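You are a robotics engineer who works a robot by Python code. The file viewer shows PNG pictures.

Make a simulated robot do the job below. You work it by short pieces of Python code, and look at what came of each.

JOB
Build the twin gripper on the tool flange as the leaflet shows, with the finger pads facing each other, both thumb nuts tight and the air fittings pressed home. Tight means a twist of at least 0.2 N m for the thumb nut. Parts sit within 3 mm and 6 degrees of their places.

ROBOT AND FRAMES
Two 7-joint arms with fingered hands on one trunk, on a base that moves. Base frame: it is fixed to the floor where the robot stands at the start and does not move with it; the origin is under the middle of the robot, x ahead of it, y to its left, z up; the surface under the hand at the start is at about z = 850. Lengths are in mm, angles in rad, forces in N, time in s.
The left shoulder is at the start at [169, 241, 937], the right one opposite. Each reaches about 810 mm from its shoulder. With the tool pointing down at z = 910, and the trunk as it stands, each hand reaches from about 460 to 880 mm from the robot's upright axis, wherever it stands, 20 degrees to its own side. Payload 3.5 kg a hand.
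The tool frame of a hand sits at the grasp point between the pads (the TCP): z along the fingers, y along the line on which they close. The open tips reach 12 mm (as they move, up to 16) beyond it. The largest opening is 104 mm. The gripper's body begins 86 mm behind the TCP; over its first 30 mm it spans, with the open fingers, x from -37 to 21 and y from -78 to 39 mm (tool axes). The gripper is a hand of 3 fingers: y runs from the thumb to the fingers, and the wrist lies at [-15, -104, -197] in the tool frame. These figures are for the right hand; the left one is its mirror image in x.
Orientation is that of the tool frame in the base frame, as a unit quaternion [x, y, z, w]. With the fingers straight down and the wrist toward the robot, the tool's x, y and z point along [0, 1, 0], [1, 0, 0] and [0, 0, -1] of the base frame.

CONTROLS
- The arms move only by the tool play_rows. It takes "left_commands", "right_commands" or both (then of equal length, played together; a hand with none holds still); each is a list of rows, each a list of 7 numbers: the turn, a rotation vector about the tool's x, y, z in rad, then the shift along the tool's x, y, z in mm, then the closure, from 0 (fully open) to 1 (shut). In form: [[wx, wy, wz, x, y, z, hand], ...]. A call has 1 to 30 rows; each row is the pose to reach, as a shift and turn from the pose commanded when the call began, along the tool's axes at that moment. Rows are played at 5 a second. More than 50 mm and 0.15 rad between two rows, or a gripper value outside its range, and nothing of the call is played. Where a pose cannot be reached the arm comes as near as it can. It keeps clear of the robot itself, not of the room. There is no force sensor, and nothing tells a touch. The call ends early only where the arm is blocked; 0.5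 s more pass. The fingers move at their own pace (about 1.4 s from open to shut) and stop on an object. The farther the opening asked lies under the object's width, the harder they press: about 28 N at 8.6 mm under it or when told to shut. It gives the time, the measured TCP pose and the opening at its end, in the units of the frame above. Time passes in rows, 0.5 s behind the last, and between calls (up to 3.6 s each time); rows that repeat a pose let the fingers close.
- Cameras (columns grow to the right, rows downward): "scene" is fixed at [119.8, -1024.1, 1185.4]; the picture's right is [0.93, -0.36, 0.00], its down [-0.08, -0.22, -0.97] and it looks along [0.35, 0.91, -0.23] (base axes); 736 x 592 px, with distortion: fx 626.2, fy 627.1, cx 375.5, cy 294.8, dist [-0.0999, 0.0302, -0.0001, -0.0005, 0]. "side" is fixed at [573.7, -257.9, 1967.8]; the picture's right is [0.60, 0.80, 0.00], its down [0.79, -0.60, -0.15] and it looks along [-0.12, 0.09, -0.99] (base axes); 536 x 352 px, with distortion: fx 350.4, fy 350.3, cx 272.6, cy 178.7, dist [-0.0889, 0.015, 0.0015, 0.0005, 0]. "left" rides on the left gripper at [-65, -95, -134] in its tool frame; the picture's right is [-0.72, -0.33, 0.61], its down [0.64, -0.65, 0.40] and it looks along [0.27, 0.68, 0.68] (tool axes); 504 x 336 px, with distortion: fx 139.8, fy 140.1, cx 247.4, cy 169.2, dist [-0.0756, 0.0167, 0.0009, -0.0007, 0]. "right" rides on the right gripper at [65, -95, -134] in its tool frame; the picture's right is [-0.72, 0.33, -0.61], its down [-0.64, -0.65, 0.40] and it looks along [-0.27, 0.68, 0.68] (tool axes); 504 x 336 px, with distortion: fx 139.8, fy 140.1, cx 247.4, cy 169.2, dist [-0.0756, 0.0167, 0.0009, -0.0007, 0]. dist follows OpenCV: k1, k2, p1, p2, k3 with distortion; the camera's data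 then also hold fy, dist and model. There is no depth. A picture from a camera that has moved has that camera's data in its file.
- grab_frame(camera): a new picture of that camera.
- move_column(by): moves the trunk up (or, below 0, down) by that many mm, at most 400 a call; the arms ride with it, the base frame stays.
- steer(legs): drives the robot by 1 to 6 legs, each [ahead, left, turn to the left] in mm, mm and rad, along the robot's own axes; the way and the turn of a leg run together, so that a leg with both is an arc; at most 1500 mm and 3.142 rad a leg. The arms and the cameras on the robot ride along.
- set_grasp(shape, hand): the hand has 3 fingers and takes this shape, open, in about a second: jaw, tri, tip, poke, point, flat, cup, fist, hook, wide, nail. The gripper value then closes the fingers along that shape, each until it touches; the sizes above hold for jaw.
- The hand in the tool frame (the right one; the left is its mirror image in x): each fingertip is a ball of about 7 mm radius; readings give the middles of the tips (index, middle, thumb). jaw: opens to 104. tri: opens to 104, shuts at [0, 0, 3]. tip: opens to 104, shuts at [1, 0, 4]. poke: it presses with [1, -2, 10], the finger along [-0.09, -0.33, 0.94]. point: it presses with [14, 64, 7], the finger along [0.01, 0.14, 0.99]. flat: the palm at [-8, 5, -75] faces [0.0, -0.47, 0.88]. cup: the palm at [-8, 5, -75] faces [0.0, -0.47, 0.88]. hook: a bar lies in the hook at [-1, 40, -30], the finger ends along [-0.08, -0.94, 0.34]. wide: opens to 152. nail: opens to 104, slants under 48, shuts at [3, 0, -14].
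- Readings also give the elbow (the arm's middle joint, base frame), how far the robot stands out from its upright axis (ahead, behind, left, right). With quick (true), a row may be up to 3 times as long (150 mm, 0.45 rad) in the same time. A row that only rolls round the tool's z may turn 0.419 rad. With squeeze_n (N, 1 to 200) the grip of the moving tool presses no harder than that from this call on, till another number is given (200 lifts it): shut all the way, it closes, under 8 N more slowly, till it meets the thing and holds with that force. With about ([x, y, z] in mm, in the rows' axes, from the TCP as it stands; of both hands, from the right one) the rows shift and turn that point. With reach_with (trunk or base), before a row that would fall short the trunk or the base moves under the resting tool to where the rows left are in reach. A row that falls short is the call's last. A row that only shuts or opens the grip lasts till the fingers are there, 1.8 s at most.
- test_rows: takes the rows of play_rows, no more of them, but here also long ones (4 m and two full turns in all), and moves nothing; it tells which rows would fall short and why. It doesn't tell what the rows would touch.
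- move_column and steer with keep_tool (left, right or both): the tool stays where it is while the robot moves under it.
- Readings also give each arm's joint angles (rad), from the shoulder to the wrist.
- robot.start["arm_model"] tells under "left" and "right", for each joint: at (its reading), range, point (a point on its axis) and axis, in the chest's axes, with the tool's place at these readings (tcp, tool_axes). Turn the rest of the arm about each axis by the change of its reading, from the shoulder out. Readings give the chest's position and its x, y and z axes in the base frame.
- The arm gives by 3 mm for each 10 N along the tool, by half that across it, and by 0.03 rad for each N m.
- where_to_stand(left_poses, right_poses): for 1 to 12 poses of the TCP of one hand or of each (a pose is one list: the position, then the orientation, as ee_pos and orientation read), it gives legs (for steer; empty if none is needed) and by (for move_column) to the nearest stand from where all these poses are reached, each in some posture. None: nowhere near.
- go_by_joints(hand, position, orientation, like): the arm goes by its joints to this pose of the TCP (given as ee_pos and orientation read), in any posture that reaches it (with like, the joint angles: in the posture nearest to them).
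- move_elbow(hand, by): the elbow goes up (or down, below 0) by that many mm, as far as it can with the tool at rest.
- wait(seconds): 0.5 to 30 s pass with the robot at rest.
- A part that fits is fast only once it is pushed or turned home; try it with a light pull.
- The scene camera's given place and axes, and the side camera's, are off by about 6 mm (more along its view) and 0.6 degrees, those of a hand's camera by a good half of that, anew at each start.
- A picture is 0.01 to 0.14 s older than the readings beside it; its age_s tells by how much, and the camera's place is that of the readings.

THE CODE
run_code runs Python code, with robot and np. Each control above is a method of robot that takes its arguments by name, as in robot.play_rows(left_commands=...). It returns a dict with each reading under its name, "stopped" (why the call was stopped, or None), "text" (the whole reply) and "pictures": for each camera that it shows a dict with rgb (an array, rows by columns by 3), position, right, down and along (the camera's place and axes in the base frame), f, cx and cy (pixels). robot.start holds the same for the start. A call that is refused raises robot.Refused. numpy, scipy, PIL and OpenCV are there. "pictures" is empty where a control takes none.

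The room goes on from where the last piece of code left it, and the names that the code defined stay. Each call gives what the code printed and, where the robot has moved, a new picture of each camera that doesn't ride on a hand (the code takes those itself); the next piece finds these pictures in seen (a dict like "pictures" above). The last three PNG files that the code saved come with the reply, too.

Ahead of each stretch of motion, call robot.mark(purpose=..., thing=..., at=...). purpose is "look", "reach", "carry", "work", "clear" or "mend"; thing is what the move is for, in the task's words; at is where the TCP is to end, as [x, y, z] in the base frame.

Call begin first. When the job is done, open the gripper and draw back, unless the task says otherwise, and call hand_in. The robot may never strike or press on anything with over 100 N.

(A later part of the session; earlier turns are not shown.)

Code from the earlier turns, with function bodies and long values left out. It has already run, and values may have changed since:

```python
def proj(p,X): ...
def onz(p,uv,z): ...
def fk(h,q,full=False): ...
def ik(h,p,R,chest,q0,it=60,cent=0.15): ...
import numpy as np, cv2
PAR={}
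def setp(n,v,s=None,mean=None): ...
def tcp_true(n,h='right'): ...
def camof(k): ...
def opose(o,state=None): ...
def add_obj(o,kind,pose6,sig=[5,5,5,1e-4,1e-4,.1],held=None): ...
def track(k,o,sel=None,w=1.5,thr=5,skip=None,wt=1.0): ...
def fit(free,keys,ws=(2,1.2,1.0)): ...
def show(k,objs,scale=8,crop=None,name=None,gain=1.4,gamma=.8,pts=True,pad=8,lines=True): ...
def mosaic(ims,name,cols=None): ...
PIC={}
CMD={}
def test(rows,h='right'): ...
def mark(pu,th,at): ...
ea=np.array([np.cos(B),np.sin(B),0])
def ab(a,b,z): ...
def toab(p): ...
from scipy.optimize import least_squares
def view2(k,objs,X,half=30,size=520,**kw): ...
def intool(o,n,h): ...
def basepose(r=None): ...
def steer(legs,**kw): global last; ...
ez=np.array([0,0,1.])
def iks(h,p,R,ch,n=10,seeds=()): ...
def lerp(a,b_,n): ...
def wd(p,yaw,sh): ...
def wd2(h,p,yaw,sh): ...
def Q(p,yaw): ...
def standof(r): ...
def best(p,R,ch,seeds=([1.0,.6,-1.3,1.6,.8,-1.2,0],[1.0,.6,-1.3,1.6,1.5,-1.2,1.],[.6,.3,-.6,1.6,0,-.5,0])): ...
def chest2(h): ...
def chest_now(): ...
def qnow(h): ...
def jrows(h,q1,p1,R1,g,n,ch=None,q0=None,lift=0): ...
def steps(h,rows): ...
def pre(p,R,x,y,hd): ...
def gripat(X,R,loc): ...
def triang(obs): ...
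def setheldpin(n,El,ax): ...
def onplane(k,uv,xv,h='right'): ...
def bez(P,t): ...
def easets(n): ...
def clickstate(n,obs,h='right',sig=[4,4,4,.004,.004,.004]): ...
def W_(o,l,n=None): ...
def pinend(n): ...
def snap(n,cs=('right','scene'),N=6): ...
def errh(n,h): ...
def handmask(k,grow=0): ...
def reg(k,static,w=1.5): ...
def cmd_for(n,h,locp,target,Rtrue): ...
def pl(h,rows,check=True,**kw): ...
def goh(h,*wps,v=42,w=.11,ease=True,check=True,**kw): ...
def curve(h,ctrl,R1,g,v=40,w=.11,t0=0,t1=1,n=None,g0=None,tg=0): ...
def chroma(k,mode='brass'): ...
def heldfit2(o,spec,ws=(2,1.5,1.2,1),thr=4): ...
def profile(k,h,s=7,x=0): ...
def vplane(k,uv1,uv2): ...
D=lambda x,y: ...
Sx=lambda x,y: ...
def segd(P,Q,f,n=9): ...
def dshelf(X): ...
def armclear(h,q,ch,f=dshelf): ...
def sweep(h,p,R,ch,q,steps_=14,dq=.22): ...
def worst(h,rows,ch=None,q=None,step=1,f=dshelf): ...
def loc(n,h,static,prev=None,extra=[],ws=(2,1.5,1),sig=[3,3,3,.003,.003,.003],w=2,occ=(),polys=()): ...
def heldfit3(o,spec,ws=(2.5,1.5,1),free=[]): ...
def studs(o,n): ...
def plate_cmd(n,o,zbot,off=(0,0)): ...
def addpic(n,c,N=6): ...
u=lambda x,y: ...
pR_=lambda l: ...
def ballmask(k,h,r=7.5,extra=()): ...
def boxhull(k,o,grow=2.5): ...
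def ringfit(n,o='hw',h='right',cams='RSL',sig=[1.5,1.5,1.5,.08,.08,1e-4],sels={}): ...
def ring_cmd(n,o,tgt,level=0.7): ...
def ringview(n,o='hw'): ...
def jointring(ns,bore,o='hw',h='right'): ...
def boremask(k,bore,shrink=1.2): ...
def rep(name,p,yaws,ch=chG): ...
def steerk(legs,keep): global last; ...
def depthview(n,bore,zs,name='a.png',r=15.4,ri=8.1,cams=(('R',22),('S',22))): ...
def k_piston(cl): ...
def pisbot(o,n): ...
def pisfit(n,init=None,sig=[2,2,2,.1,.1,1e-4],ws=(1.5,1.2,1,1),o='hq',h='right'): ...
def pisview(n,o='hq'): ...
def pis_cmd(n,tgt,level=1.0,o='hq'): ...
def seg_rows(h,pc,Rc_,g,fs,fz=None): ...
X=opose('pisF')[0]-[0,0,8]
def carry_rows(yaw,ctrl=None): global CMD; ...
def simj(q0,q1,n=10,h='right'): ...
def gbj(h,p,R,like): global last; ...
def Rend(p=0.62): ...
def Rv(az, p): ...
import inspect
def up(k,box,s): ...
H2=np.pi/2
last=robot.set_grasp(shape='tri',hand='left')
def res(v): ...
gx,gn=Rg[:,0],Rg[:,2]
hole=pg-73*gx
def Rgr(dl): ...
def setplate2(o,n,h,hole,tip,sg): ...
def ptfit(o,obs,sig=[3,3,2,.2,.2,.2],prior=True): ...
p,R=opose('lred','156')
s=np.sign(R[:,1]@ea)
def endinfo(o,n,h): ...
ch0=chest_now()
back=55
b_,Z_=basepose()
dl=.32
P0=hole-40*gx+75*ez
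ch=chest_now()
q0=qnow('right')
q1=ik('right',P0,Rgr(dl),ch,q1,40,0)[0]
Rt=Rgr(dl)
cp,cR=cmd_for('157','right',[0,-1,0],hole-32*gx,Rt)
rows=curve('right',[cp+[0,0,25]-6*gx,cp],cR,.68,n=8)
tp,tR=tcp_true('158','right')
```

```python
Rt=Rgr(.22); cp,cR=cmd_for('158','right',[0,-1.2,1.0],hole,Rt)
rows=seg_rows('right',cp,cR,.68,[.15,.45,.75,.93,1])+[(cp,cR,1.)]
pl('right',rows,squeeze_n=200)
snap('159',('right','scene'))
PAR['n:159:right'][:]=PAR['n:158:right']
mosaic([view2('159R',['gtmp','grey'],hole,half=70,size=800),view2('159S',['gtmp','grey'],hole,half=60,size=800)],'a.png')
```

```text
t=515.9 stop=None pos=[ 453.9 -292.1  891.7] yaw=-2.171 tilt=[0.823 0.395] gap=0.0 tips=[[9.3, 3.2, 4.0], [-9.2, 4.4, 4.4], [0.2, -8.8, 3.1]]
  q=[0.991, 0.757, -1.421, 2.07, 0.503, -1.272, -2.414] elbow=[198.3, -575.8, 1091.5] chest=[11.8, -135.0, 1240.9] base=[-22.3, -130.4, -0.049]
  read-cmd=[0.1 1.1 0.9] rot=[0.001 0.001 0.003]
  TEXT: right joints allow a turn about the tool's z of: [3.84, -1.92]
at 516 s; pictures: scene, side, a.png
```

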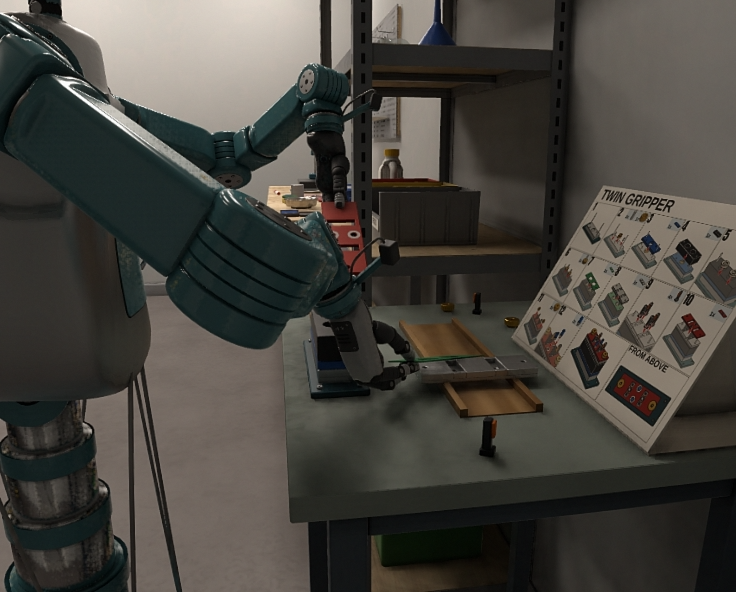

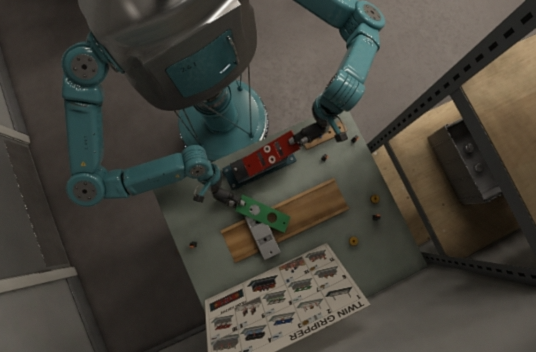

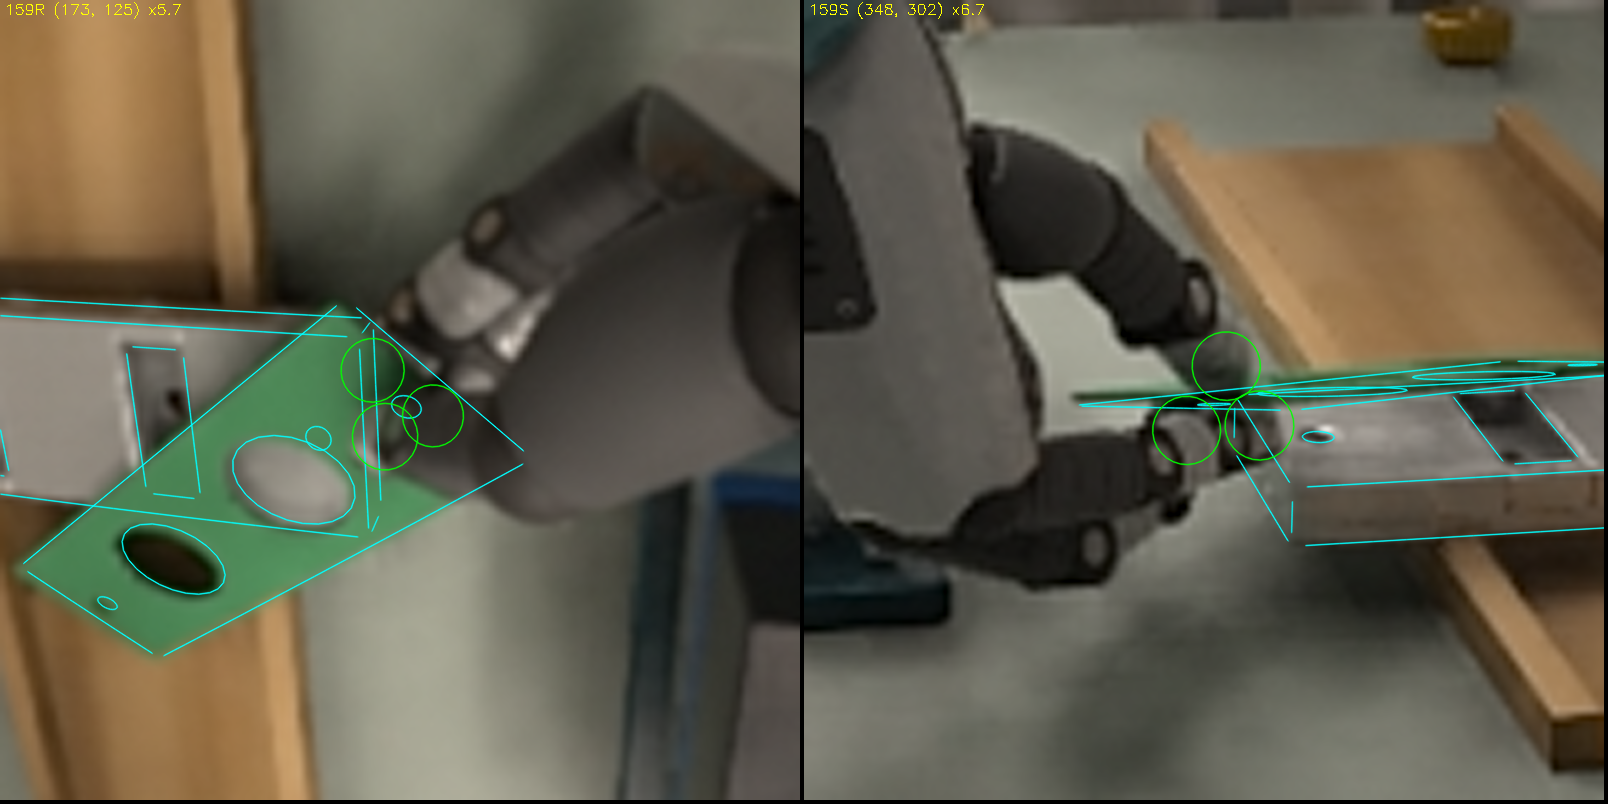

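```python
p,R=CMD['right']; PUP=ab(500,-290,1050)
rows=curve('right',[p+[0,0,110],PUP],R,1.,v=28)
print(len(rows),test(rows))
mark('mend','green gasket (tong for the fallen piston)',PUP)
pl('right',rows)
snap('160',('right','left','scene'))
add_obj('rgr','green',np.zeros(6),held='right'); setplate2('rgr','160','right',[0,-1.2,1.2],[0,-8,159],1)
mosaic([show('160R',['rgr'],700,pad=25),show('160S',['rgr'],700,pad=25),show('160L',['rgr','lred'],560,pad=25)],'a.png')
ch=chest_now(); q0=qnow('right')
def simplate(q0,q1,h='right',n=12):
    for t in np.linspace(0,1,n+1):
        q=q0+(q1-q0)*t; p,R,pts,_=fk(h,q,True); p=ch[0]+ch[1]@p; R=ch[1]@R
        print(round(t,2),toab(p).round(),toab(p+R@[28,-5,160]).round(),toab(p+R@[-28,-5,160]).round(),toab(ch[0]+ch[1]@pts[3]).round())
PC=ab(440,-350,1085); RC_=Rv(H2,.55)
r=iks('right',PC,RC_,ch,6,seeds=[[1.2,.6,-.9,1.85,1.5,-1.7,2.3]]); print([(float(x[0]),x[1].tolist()) for x in r])
q1=ik('right',PC,RC_,ch,[1.2,.6,-.9,1.85,1.5,-1.7,2.3],40,0)[0]; print(q0,q1.round(2)); simplate(q0,q1)
```

```text
9 True
t=518.8 stop=None pos=[ 426.5 -389.7 1050.6] yaw=-2.171 tilt=[0.823 0.395] gap=0.0 tips=[[9.3, 2.3, 4.3], [-7.7, 2.2, 3.2], [1.6, -6.4, 1.7]]
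  q=[1.241, 1.18, -1.168, 2.386, 1.028, -1.372, -2.608] elbow=[138.2, -653.2, 1192.6] chest=[11.8, -135.0, 1240.9] base=[-22.3, -130.4, -0.049]
  read-cmd=[-0.3  0.   0.6] rot=[0.001 0.001 0.003]
  TEXT: right joints allow a turn about the tool's z of: [4.712, -0.524]
[(0.43, [1.3, 1.42, -1.03, 2.08, 1.86, -1.47, 2.39]), (0.43, [1.65, 1.44, -1.41, 2.08, -1.25, 1.42, -0.76]), (0.43, [1.39, 1.43, -1.13, 2.08, 1.87, -1.46, 2.39]), (0.43, [1.35, 1.42, -1.08, 2.08, 1.87, -1.46, 2.39]), (0.43, [1.39, 1.43, -1.13, 2.08, 1.87, -1.46, 2.39]), (0.02, [2.33, -0.38, 2.15, 2.08, -1.9, -1.41, 0.29])]
[ 1.241  1.18  -1.168  2.386  1.028 -1.372 -2.608] [ 0.9   1.34 -0.57  2.08  1.8  -1.58  2.42]
0.0 [ 500. -290. 1050.] [ 635. -218.  995.] [ 597. -178.  983.] [ 271. -608. 1191.]
0.08 [ 503. -317. 1046.] [ 650. -292.  982.] [ 631. -239.  983.] [ 267. -611. 1190.]
0.17 [ 497. -342. 1038.] [ 635. -364.  956.] [ 640. -309.  969.] [ 263. -613. 1190.]
0.25 [ 483. -363. 1030.] [ 593. -421.  925.] [ 620. -376.  944.] [ 258. -616. 1190.]
0.33 [ 465. -376. 1024.] [ 529. -453.  896.] [ 575. -428.  917.] [ 254. -619. 1190.]
0.42 [ 444. -381. 1022.] [ 457. -455.  878.] [ 511. -454.  893.] [ 250. -622. 1190.]
0.5 [ 425. -377. 1023.] [ 390. -428.  873.] [ 441. -451.  880.] [ 246. -624. 1191.]
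0.58 [ 412. -369. 1030.] [ 342. -379.  884.] [ 378. -422.  880.] [ 241. -627. 1191.]
0.67 [ 406. -358. 1040.] [ 320. -321.  907.] [ 334. -374.  895.] [ 237. -629. 1192.]
0.75 [ 408. -348. 1052.] [ 328. -265.  937.] [ 317. -317.  921.] [ 233. -631. 1194.]
0.83 [ 416. -342. 1065.] [ 362. -223.  968.] [ 328. -265.  952.] [ 229. -634. 1195.]
0.92 [ 428. -343. 1076.] [ 413. -204.  992.] [ 363. -227.  983.] [ 225. -636. 1197.]
1.0 [ 440. -350. 1085.] [ 468. -211. 1006.] [ 412. -211. 1006.] [ 220. -638. 1199.]
at 519 s; pictures: scene, side, a.png
```

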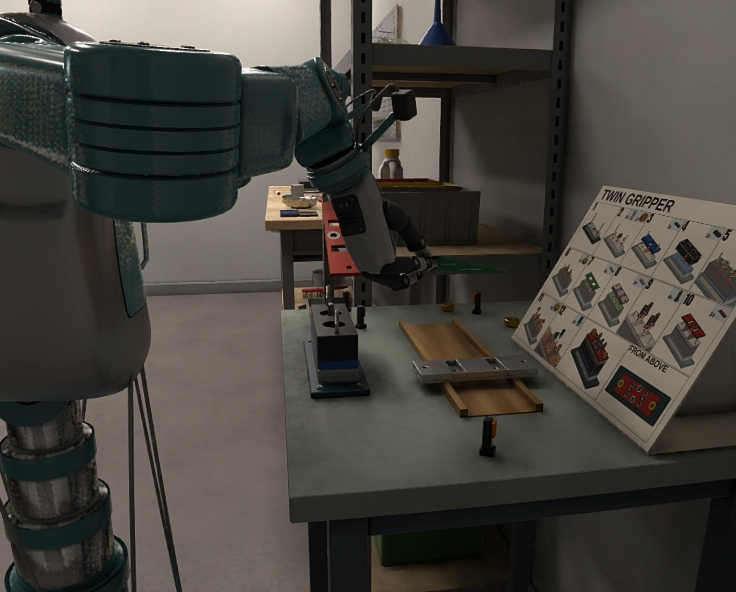

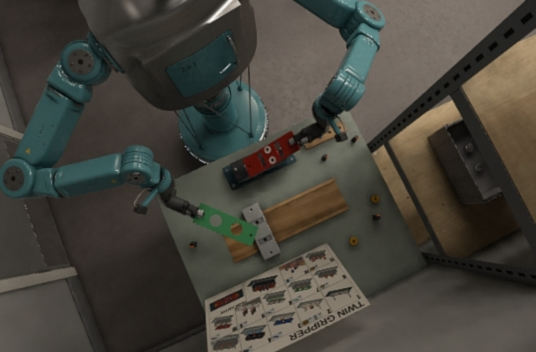

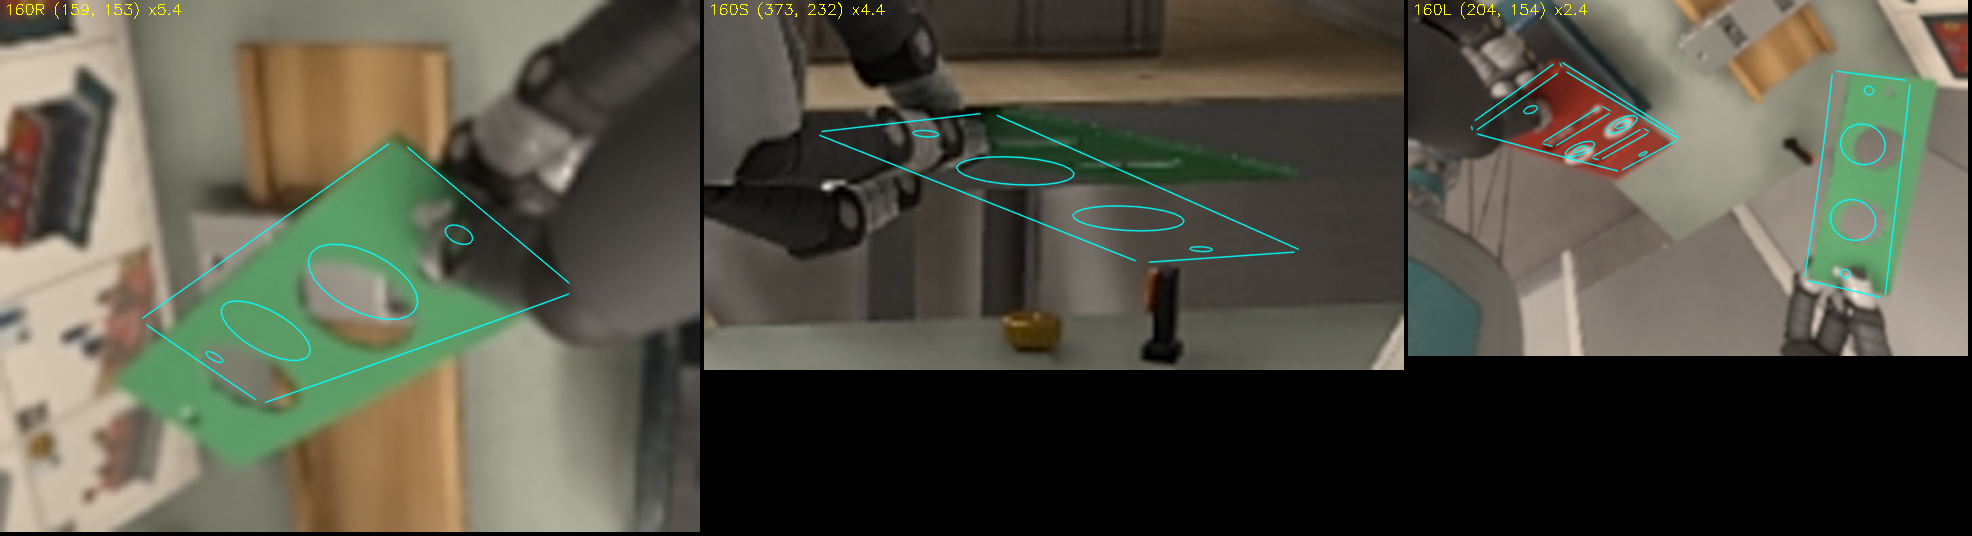

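```python
PAR['n:160:right'][:]=PAR['n:158:right']
setplate2('rgr','160','right',[0,-1.2,1.2],[0,-45,152],1)
p,R=opose('rgr','160'); print([proj(camof('160R'),p+R@[85,s*28,0])[0] for s in (1,-1)])
f=lambda x,y:(159+x/5.4-.5,153+y/5.4-.5)
s=1 if proj(camof('160R'),p+R@[85,28,0])[0][1]>proj(camof('160R'),p+R@[85,-28,0])[0][1] else -1
ptfit('rgr',[('160R',(85,28*s,0),f(240,467)),('160R',(85,-28*s,0),f(112,385)),('160R',(-85,-28*s,0),f(397,130)),('160R',(-30,0,0),f(355,300)),('160R',(30,0,0),f(250,372)),('160R',(73,0,0),f(190,413))],sig=[8,8,3,.3,.3,.3])
setp('o:rgr',PAR['o:rgr'],[3,3,2,.1,.1,.1])
heldfit3('rgr',{'160R':'t\\+y|t-y|t\\+x|c|h\\+','160S':'t\\+y|t-y|t\\+x'},ws=(2.5,1.5,1,.8)); endinfo('rgr','160','right')
mosaic([show('160R',['rgr'],700,pad=25),show('160S',['rgr'],700,pad=25),show('160L',['rgr','lred'],560,pad=25)],'a.png')
def simplate(q0,q1,o='rgr',n='160',h='right',m=12):
    pl_,Rl=intool(o,n,h)
    for t in np.linspace(0,1,m+1):
        q=q0+(q1-q0)*t; p,R,pts,_=fk(h,q,True); p=ch[0]+ch[1]@p; R=ch[1]@R
        print(round(t,2),toab(p).round(),*[toab(p+R@(pl_+Rl@[85,s*28,0])).round() for s in (1,-1)],toab(ch[0]+ch[1]@pts[3]).round())
PC=ab(450,-350,1140); RC_=Rv(H2,.65)
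q1=ik('right',PC,RC_,ch,[1.4,1.4,-1.1,2.05,1.85,-1.5,2.39],40,0)[0]; print(q0,q1.round(2)); simplate(q0,q1)
```

```text
[array([197.866, 244.539]), array([172.364, 228.491])]
rgr [  2.267 -14.09  -73.721   1.368  -0.002  -1.544] [ 0.4 -0.6 -0.8 -1.  -0.1 -0.4  0.3  0.2 -0.2  1.   0.4  0.8  0.3  0.9 -0.8  0.3 -0.   0.1]
rgr [  1.985 -15.328 -74.414   1.389  -0.04   -1.56 ] [0.098 0.087 0.264 0.002 0.005 0.004]
rgr hole [ 0.5 -2.1  2.7] tip [ -4.9 -30.7 158. ] roll 0.022
[ 1.241  1.18  -1.168  2.386  1.028 -1.372 -2.608] [ 1.53  1.29 -1.04  2.01  1.88 -1.72  2.5 ]
0.0 [ 500. -290. 1050.] [ 596. -165. 1007.] [ 635. -204. 1017.] [ 271. -608. 1191.]
0.08 [ 506. -318. 1050.] [ 641. -235. 1013.] [ 661. -287. 1010.] [ 270. -609. 1195.]
0.17 [ 502. -345. 1048.] [ 657. -317. 1004.] [ 653. -371.  991.] [ 269. -611. 1200.]
0.25 [ 491. -367. 1046.] [ 640. -396.  985.] [ 612. -440.  965.] [ 268. -612. 1204.]
0.33 [ 474. -381. 1045.] [ 592. -457.  962.] [ 547. -482.  940.] [ 266. -614. 1208.]
0.42 [ 455. -386. 1048.] [ 522. -490.  942.] [ 470. -490.  923.] [ 265. -616. 1212.]
0.5 [ 438. -382. 1054.] [ 446. -489.  930.] [ 396. -465.  919.] [ 263. -617. 1216.]
0.58 [ 425. -373. 1064.] [ 377. -456.  932.] [ 342. -412.  929.] [ 261. -618. 1220.]
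0.67 [ 420. -361. 1078.] [ 329. -400.  948.] [ 316. -346.  952.] [ 259. -620. 1224.]
0.75 [ 421. -350. 1094.] [ 311. -334.  975.] [ 323. -280.  984.] [ 257. -622. 1228.]
0.83 [ 429. -344. 1111.] [ 323. -272. 1009.] [ 358. -229. 1018.] [ 255. -623. 1231.]
0.92 [ 440. -344. 1126.] [ 362. -227. 1042.] [ 413. -203. 1048.] [ 252. -624. 1235.]
1.0 [ 450. -350. 1140.] [ 417. -206. 1070.] [ 473. -205. 1068.] [ 250. -626. 1238.]
at 519 s; pictures: a.png
```

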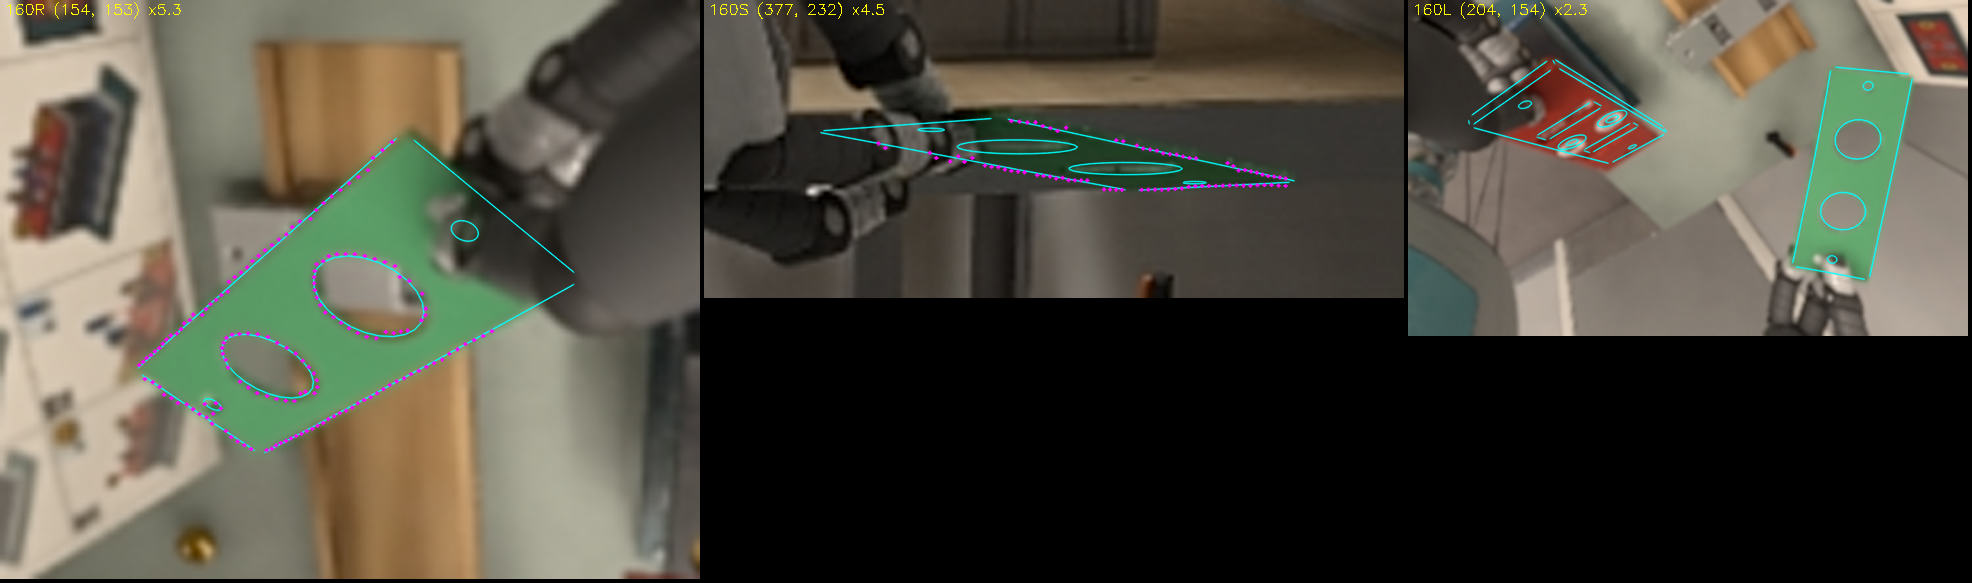

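```python
gbj('right',PC,RC_,q1)
snap('161',('right','left','scene'))
PAR['n:161:right'][:]=0
heldfit3('rgr',{'161R':'t\\+y|t-y|t\\+x|c|h\\+'},ws=(3,2,1,.8)); endinfo('rgr','161','right')
print(last['stands out'])
mosaic([show('161R',['rgr','lred'],900,pad=25),show('161L',['rgr','lred'],900,pad=25)],'a.png')
up('161R',None,3).save('b.png'); up('161L',None,3).save('c.png')
```

```text
t=524.7 stop=None pos=[ 365.1 -437.6 1139.9] yaw=-1.788 tilt=[0.171 0.776] gap=0.0 tips=[[9.2, 1.0, 4.8], [-9.1, 2.5, 2.9], [0.0, -6.8, 2.7]]
  q=[1.522, 1.293, -1.028, 2.005, 1.881, -1.731, 2.506] elbow=[110.5, -663.3, 1235.1] chest=[13.8, -135.3, 1240.0] base=[-22.3, -130.4, -0.049]
  read-cmd=[-0.1  0.1 -0.1] rot=[-0.002  0.    -0.003]
None
rgr [  0.698 -18.23  -72.459   1.362   0.003  -1.551] [0.281 0.443 0.962 0.004 0.015 0.01 ]
rgr hole [ 0.6 -3.1  1.1] tip [ -2.3 -35.8 155.6] roll -0.006
[543.0, 240.0, 464.0, 594.0]
at 525 s; pictures: scene, side, a.png, b.png, c.png
```

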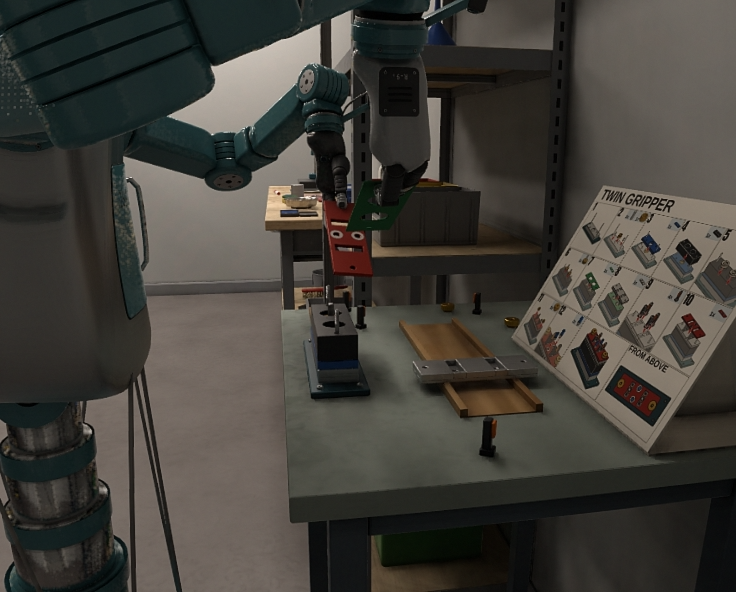

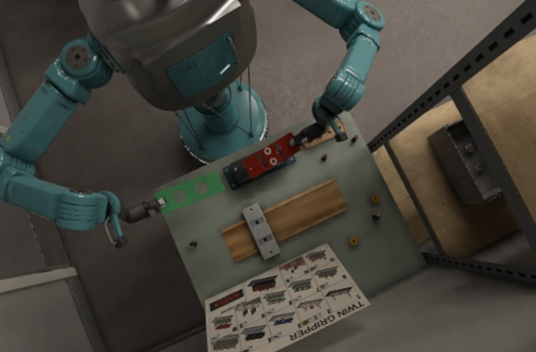

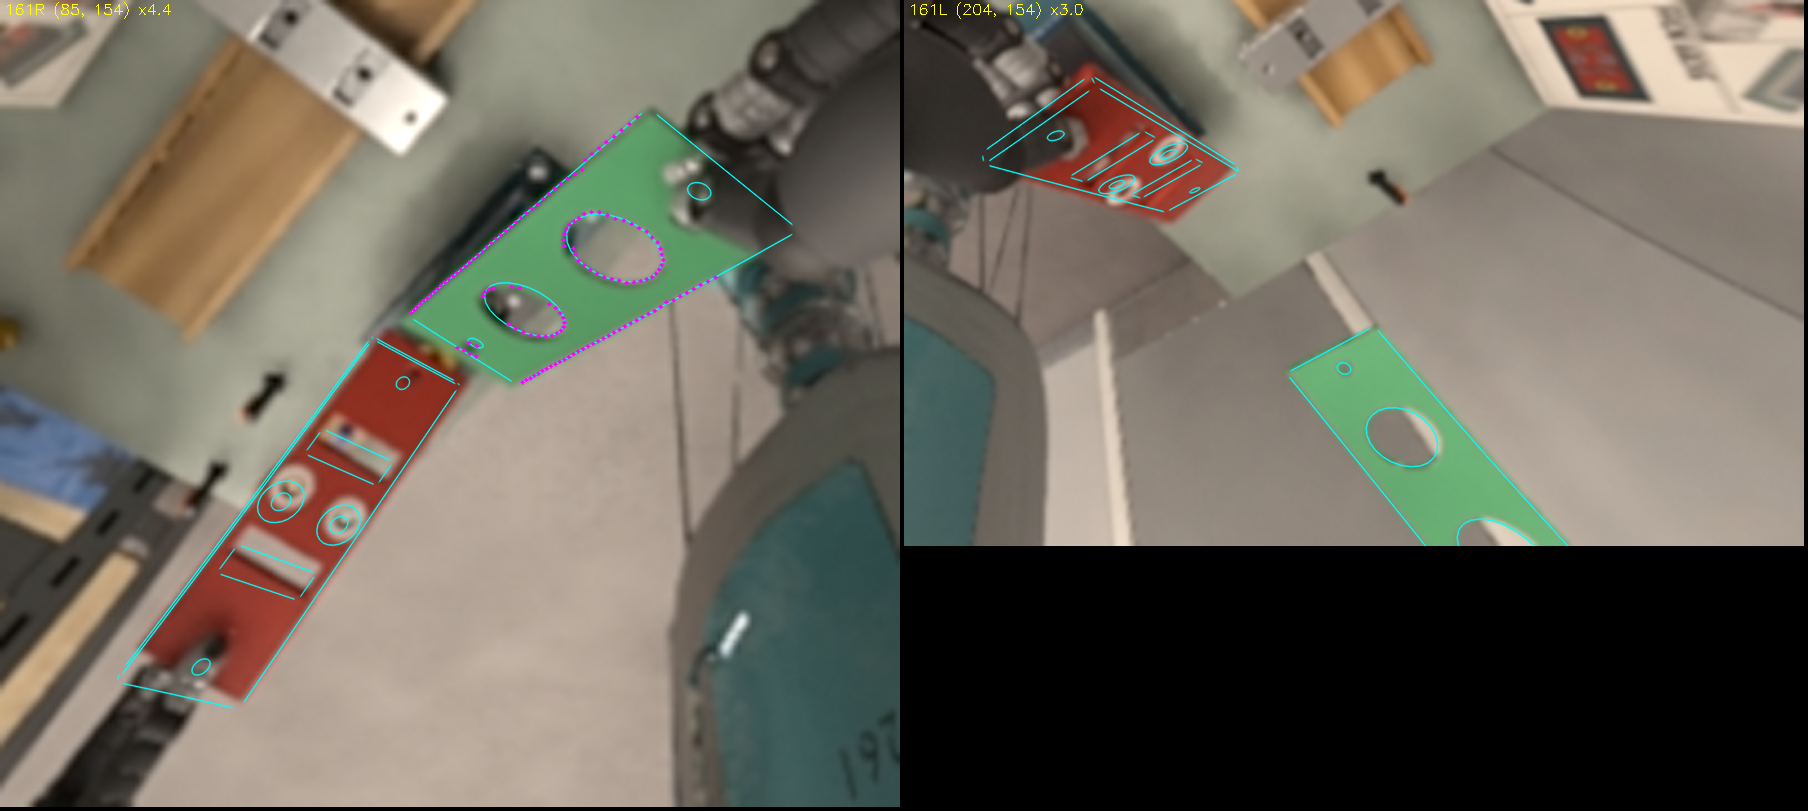

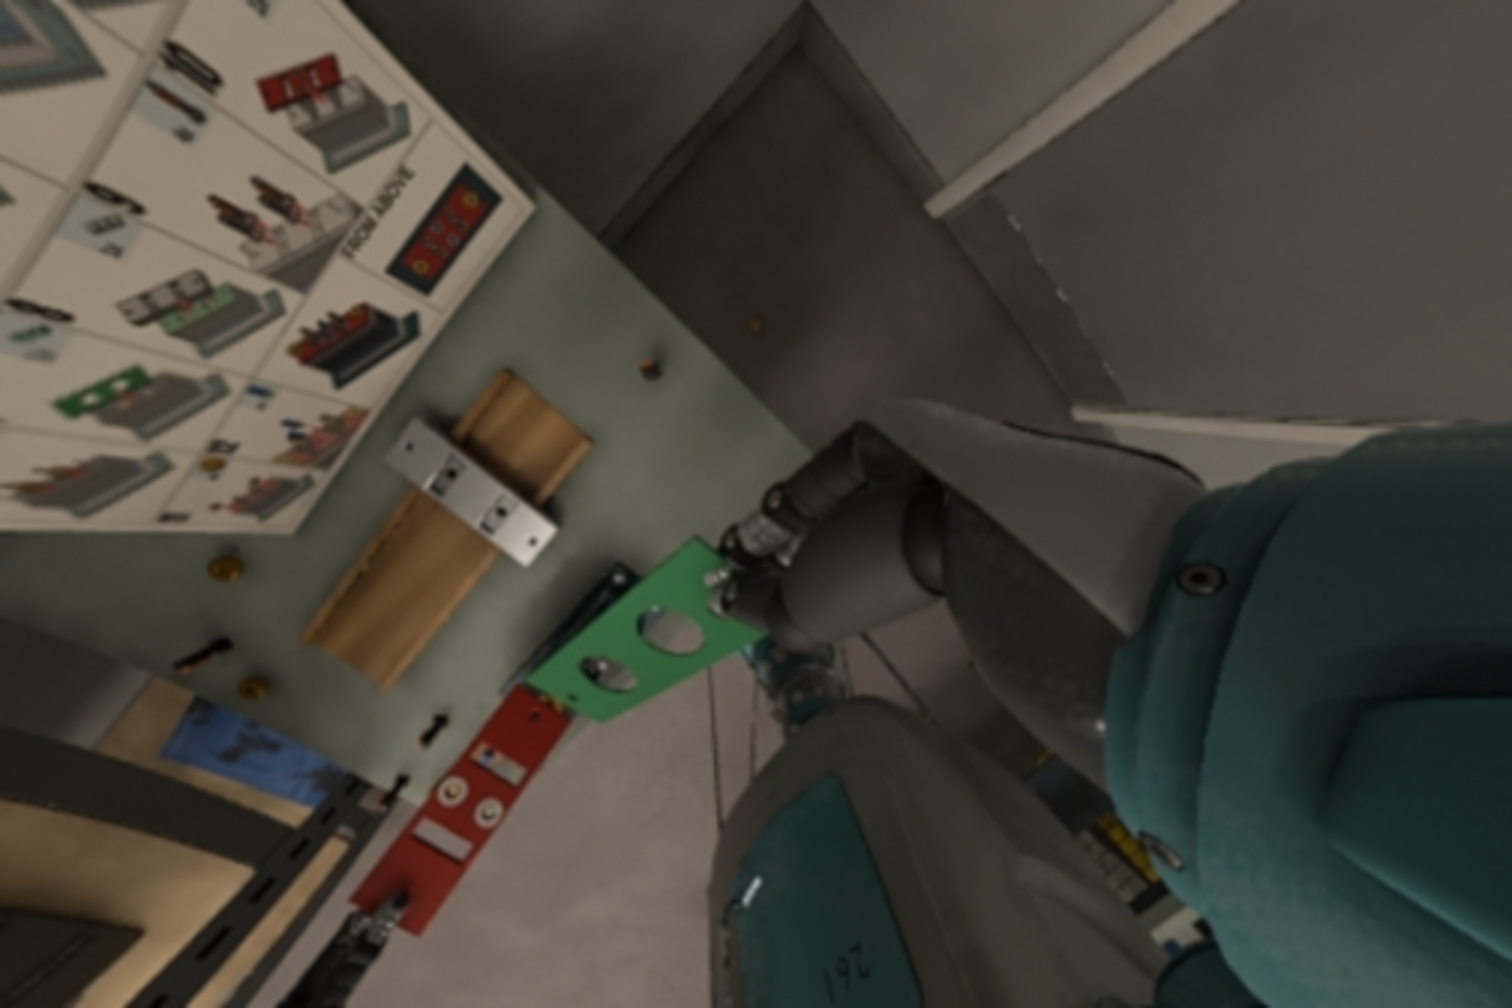

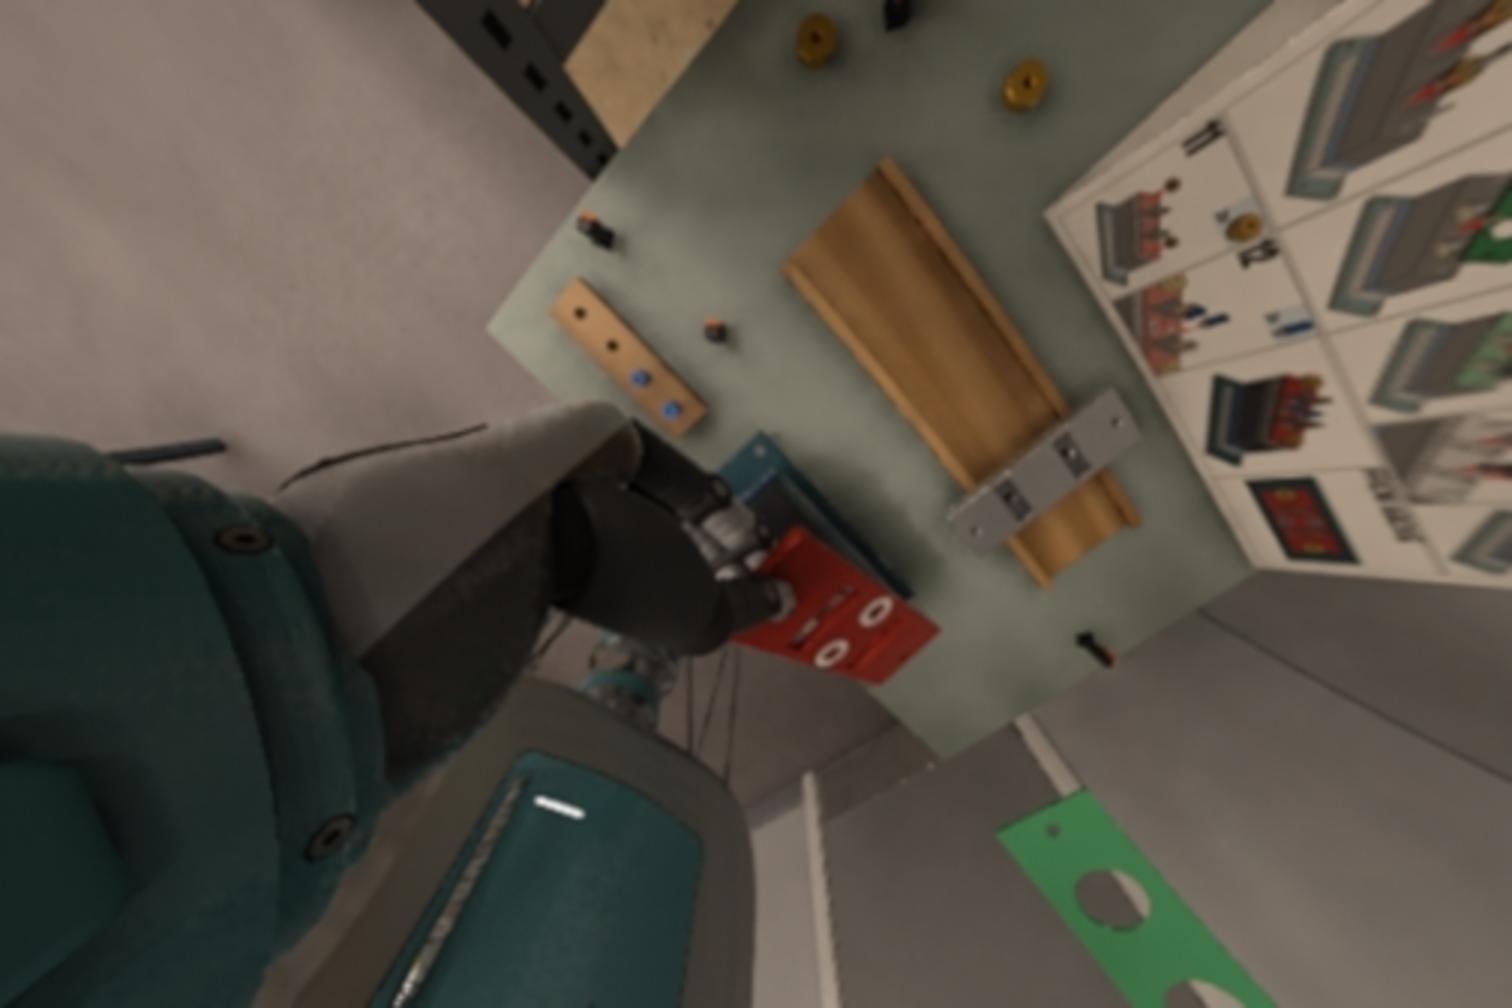

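```python
setp('n:161:left',np.zeros(6),[3,3,3,.005,.005,.005])
fR=lambda x,y:(x/3-.5+.17,y/3-.5+.17)
ptfit('lred',[('161L',(85,28,0),fR(940,629)),('161L',(85,-28,0),fR(879,684)),('161L',(0,16,0),fR(876,611)),('161L',(0,-16,0),fR(831,654)),
 ('161R',(0,16,0),fR(452,791)),('161R',(0,-16,0),fR(488,813)),('161R',(73,0,0),fR(534,716)),('161R',(-85,-28,0),fR(417,935))],sig=[8,8,8,.3,.3,.3])
setp('o:lred',PAR['o:lred'],[3,3,3,.1,.1,.1]); handmask('161L'); handmask('161R')
for k,s in (('161L','t\\+y|t-y|t\\+x|po'),('161R','t\\+y|t-y|po|sA|sB|h\\+')): track(k,'lred',w=1.5,sel=s)
track('161L','rgr',w=2,sel='t|c|h')
fit(['o:lred','n:161:left','o:rgr'],[('161L','lred'),('161R','lred'),('161L','rgr'),('161R','rgr')],ws=(1.5,1,.8)); endinfo('lred','161','left'); endinfo('rgr','161','right'); print(PAR['n:161:left'],last['left_fingertips'])
mosaic([show('161R',['lred'],900,pad=25),show('161L',['lred'],900,pad=25)],'a.png')
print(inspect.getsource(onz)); X=onz('161R',fR(756,325),12); print(X,toab(X))
```

```text
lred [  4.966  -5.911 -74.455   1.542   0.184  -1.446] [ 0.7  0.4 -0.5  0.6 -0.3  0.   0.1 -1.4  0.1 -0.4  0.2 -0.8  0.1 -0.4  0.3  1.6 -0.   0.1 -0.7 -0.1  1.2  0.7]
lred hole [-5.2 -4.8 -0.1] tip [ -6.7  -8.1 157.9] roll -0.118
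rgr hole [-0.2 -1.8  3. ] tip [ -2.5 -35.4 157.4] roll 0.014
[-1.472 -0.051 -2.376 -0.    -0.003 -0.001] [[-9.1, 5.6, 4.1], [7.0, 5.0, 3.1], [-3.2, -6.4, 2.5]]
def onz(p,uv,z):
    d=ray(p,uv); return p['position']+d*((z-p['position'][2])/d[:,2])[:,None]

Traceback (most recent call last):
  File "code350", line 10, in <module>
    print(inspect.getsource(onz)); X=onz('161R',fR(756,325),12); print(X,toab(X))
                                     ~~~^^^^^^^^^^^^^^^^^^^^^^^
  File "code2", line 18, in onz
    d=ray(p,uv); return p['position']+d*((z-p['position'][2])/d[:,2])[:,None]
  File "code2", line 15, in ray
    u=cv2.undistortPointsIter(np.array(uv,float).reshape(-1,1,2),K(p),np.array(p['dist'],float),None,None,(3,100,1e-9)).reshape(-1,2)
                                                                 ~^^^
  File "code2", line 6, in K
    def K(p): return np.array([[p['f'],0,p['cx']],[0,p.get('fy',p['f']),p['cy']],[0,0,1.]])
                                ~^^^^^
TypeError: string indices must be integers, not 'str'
at 525 s; pictures: a.png
```

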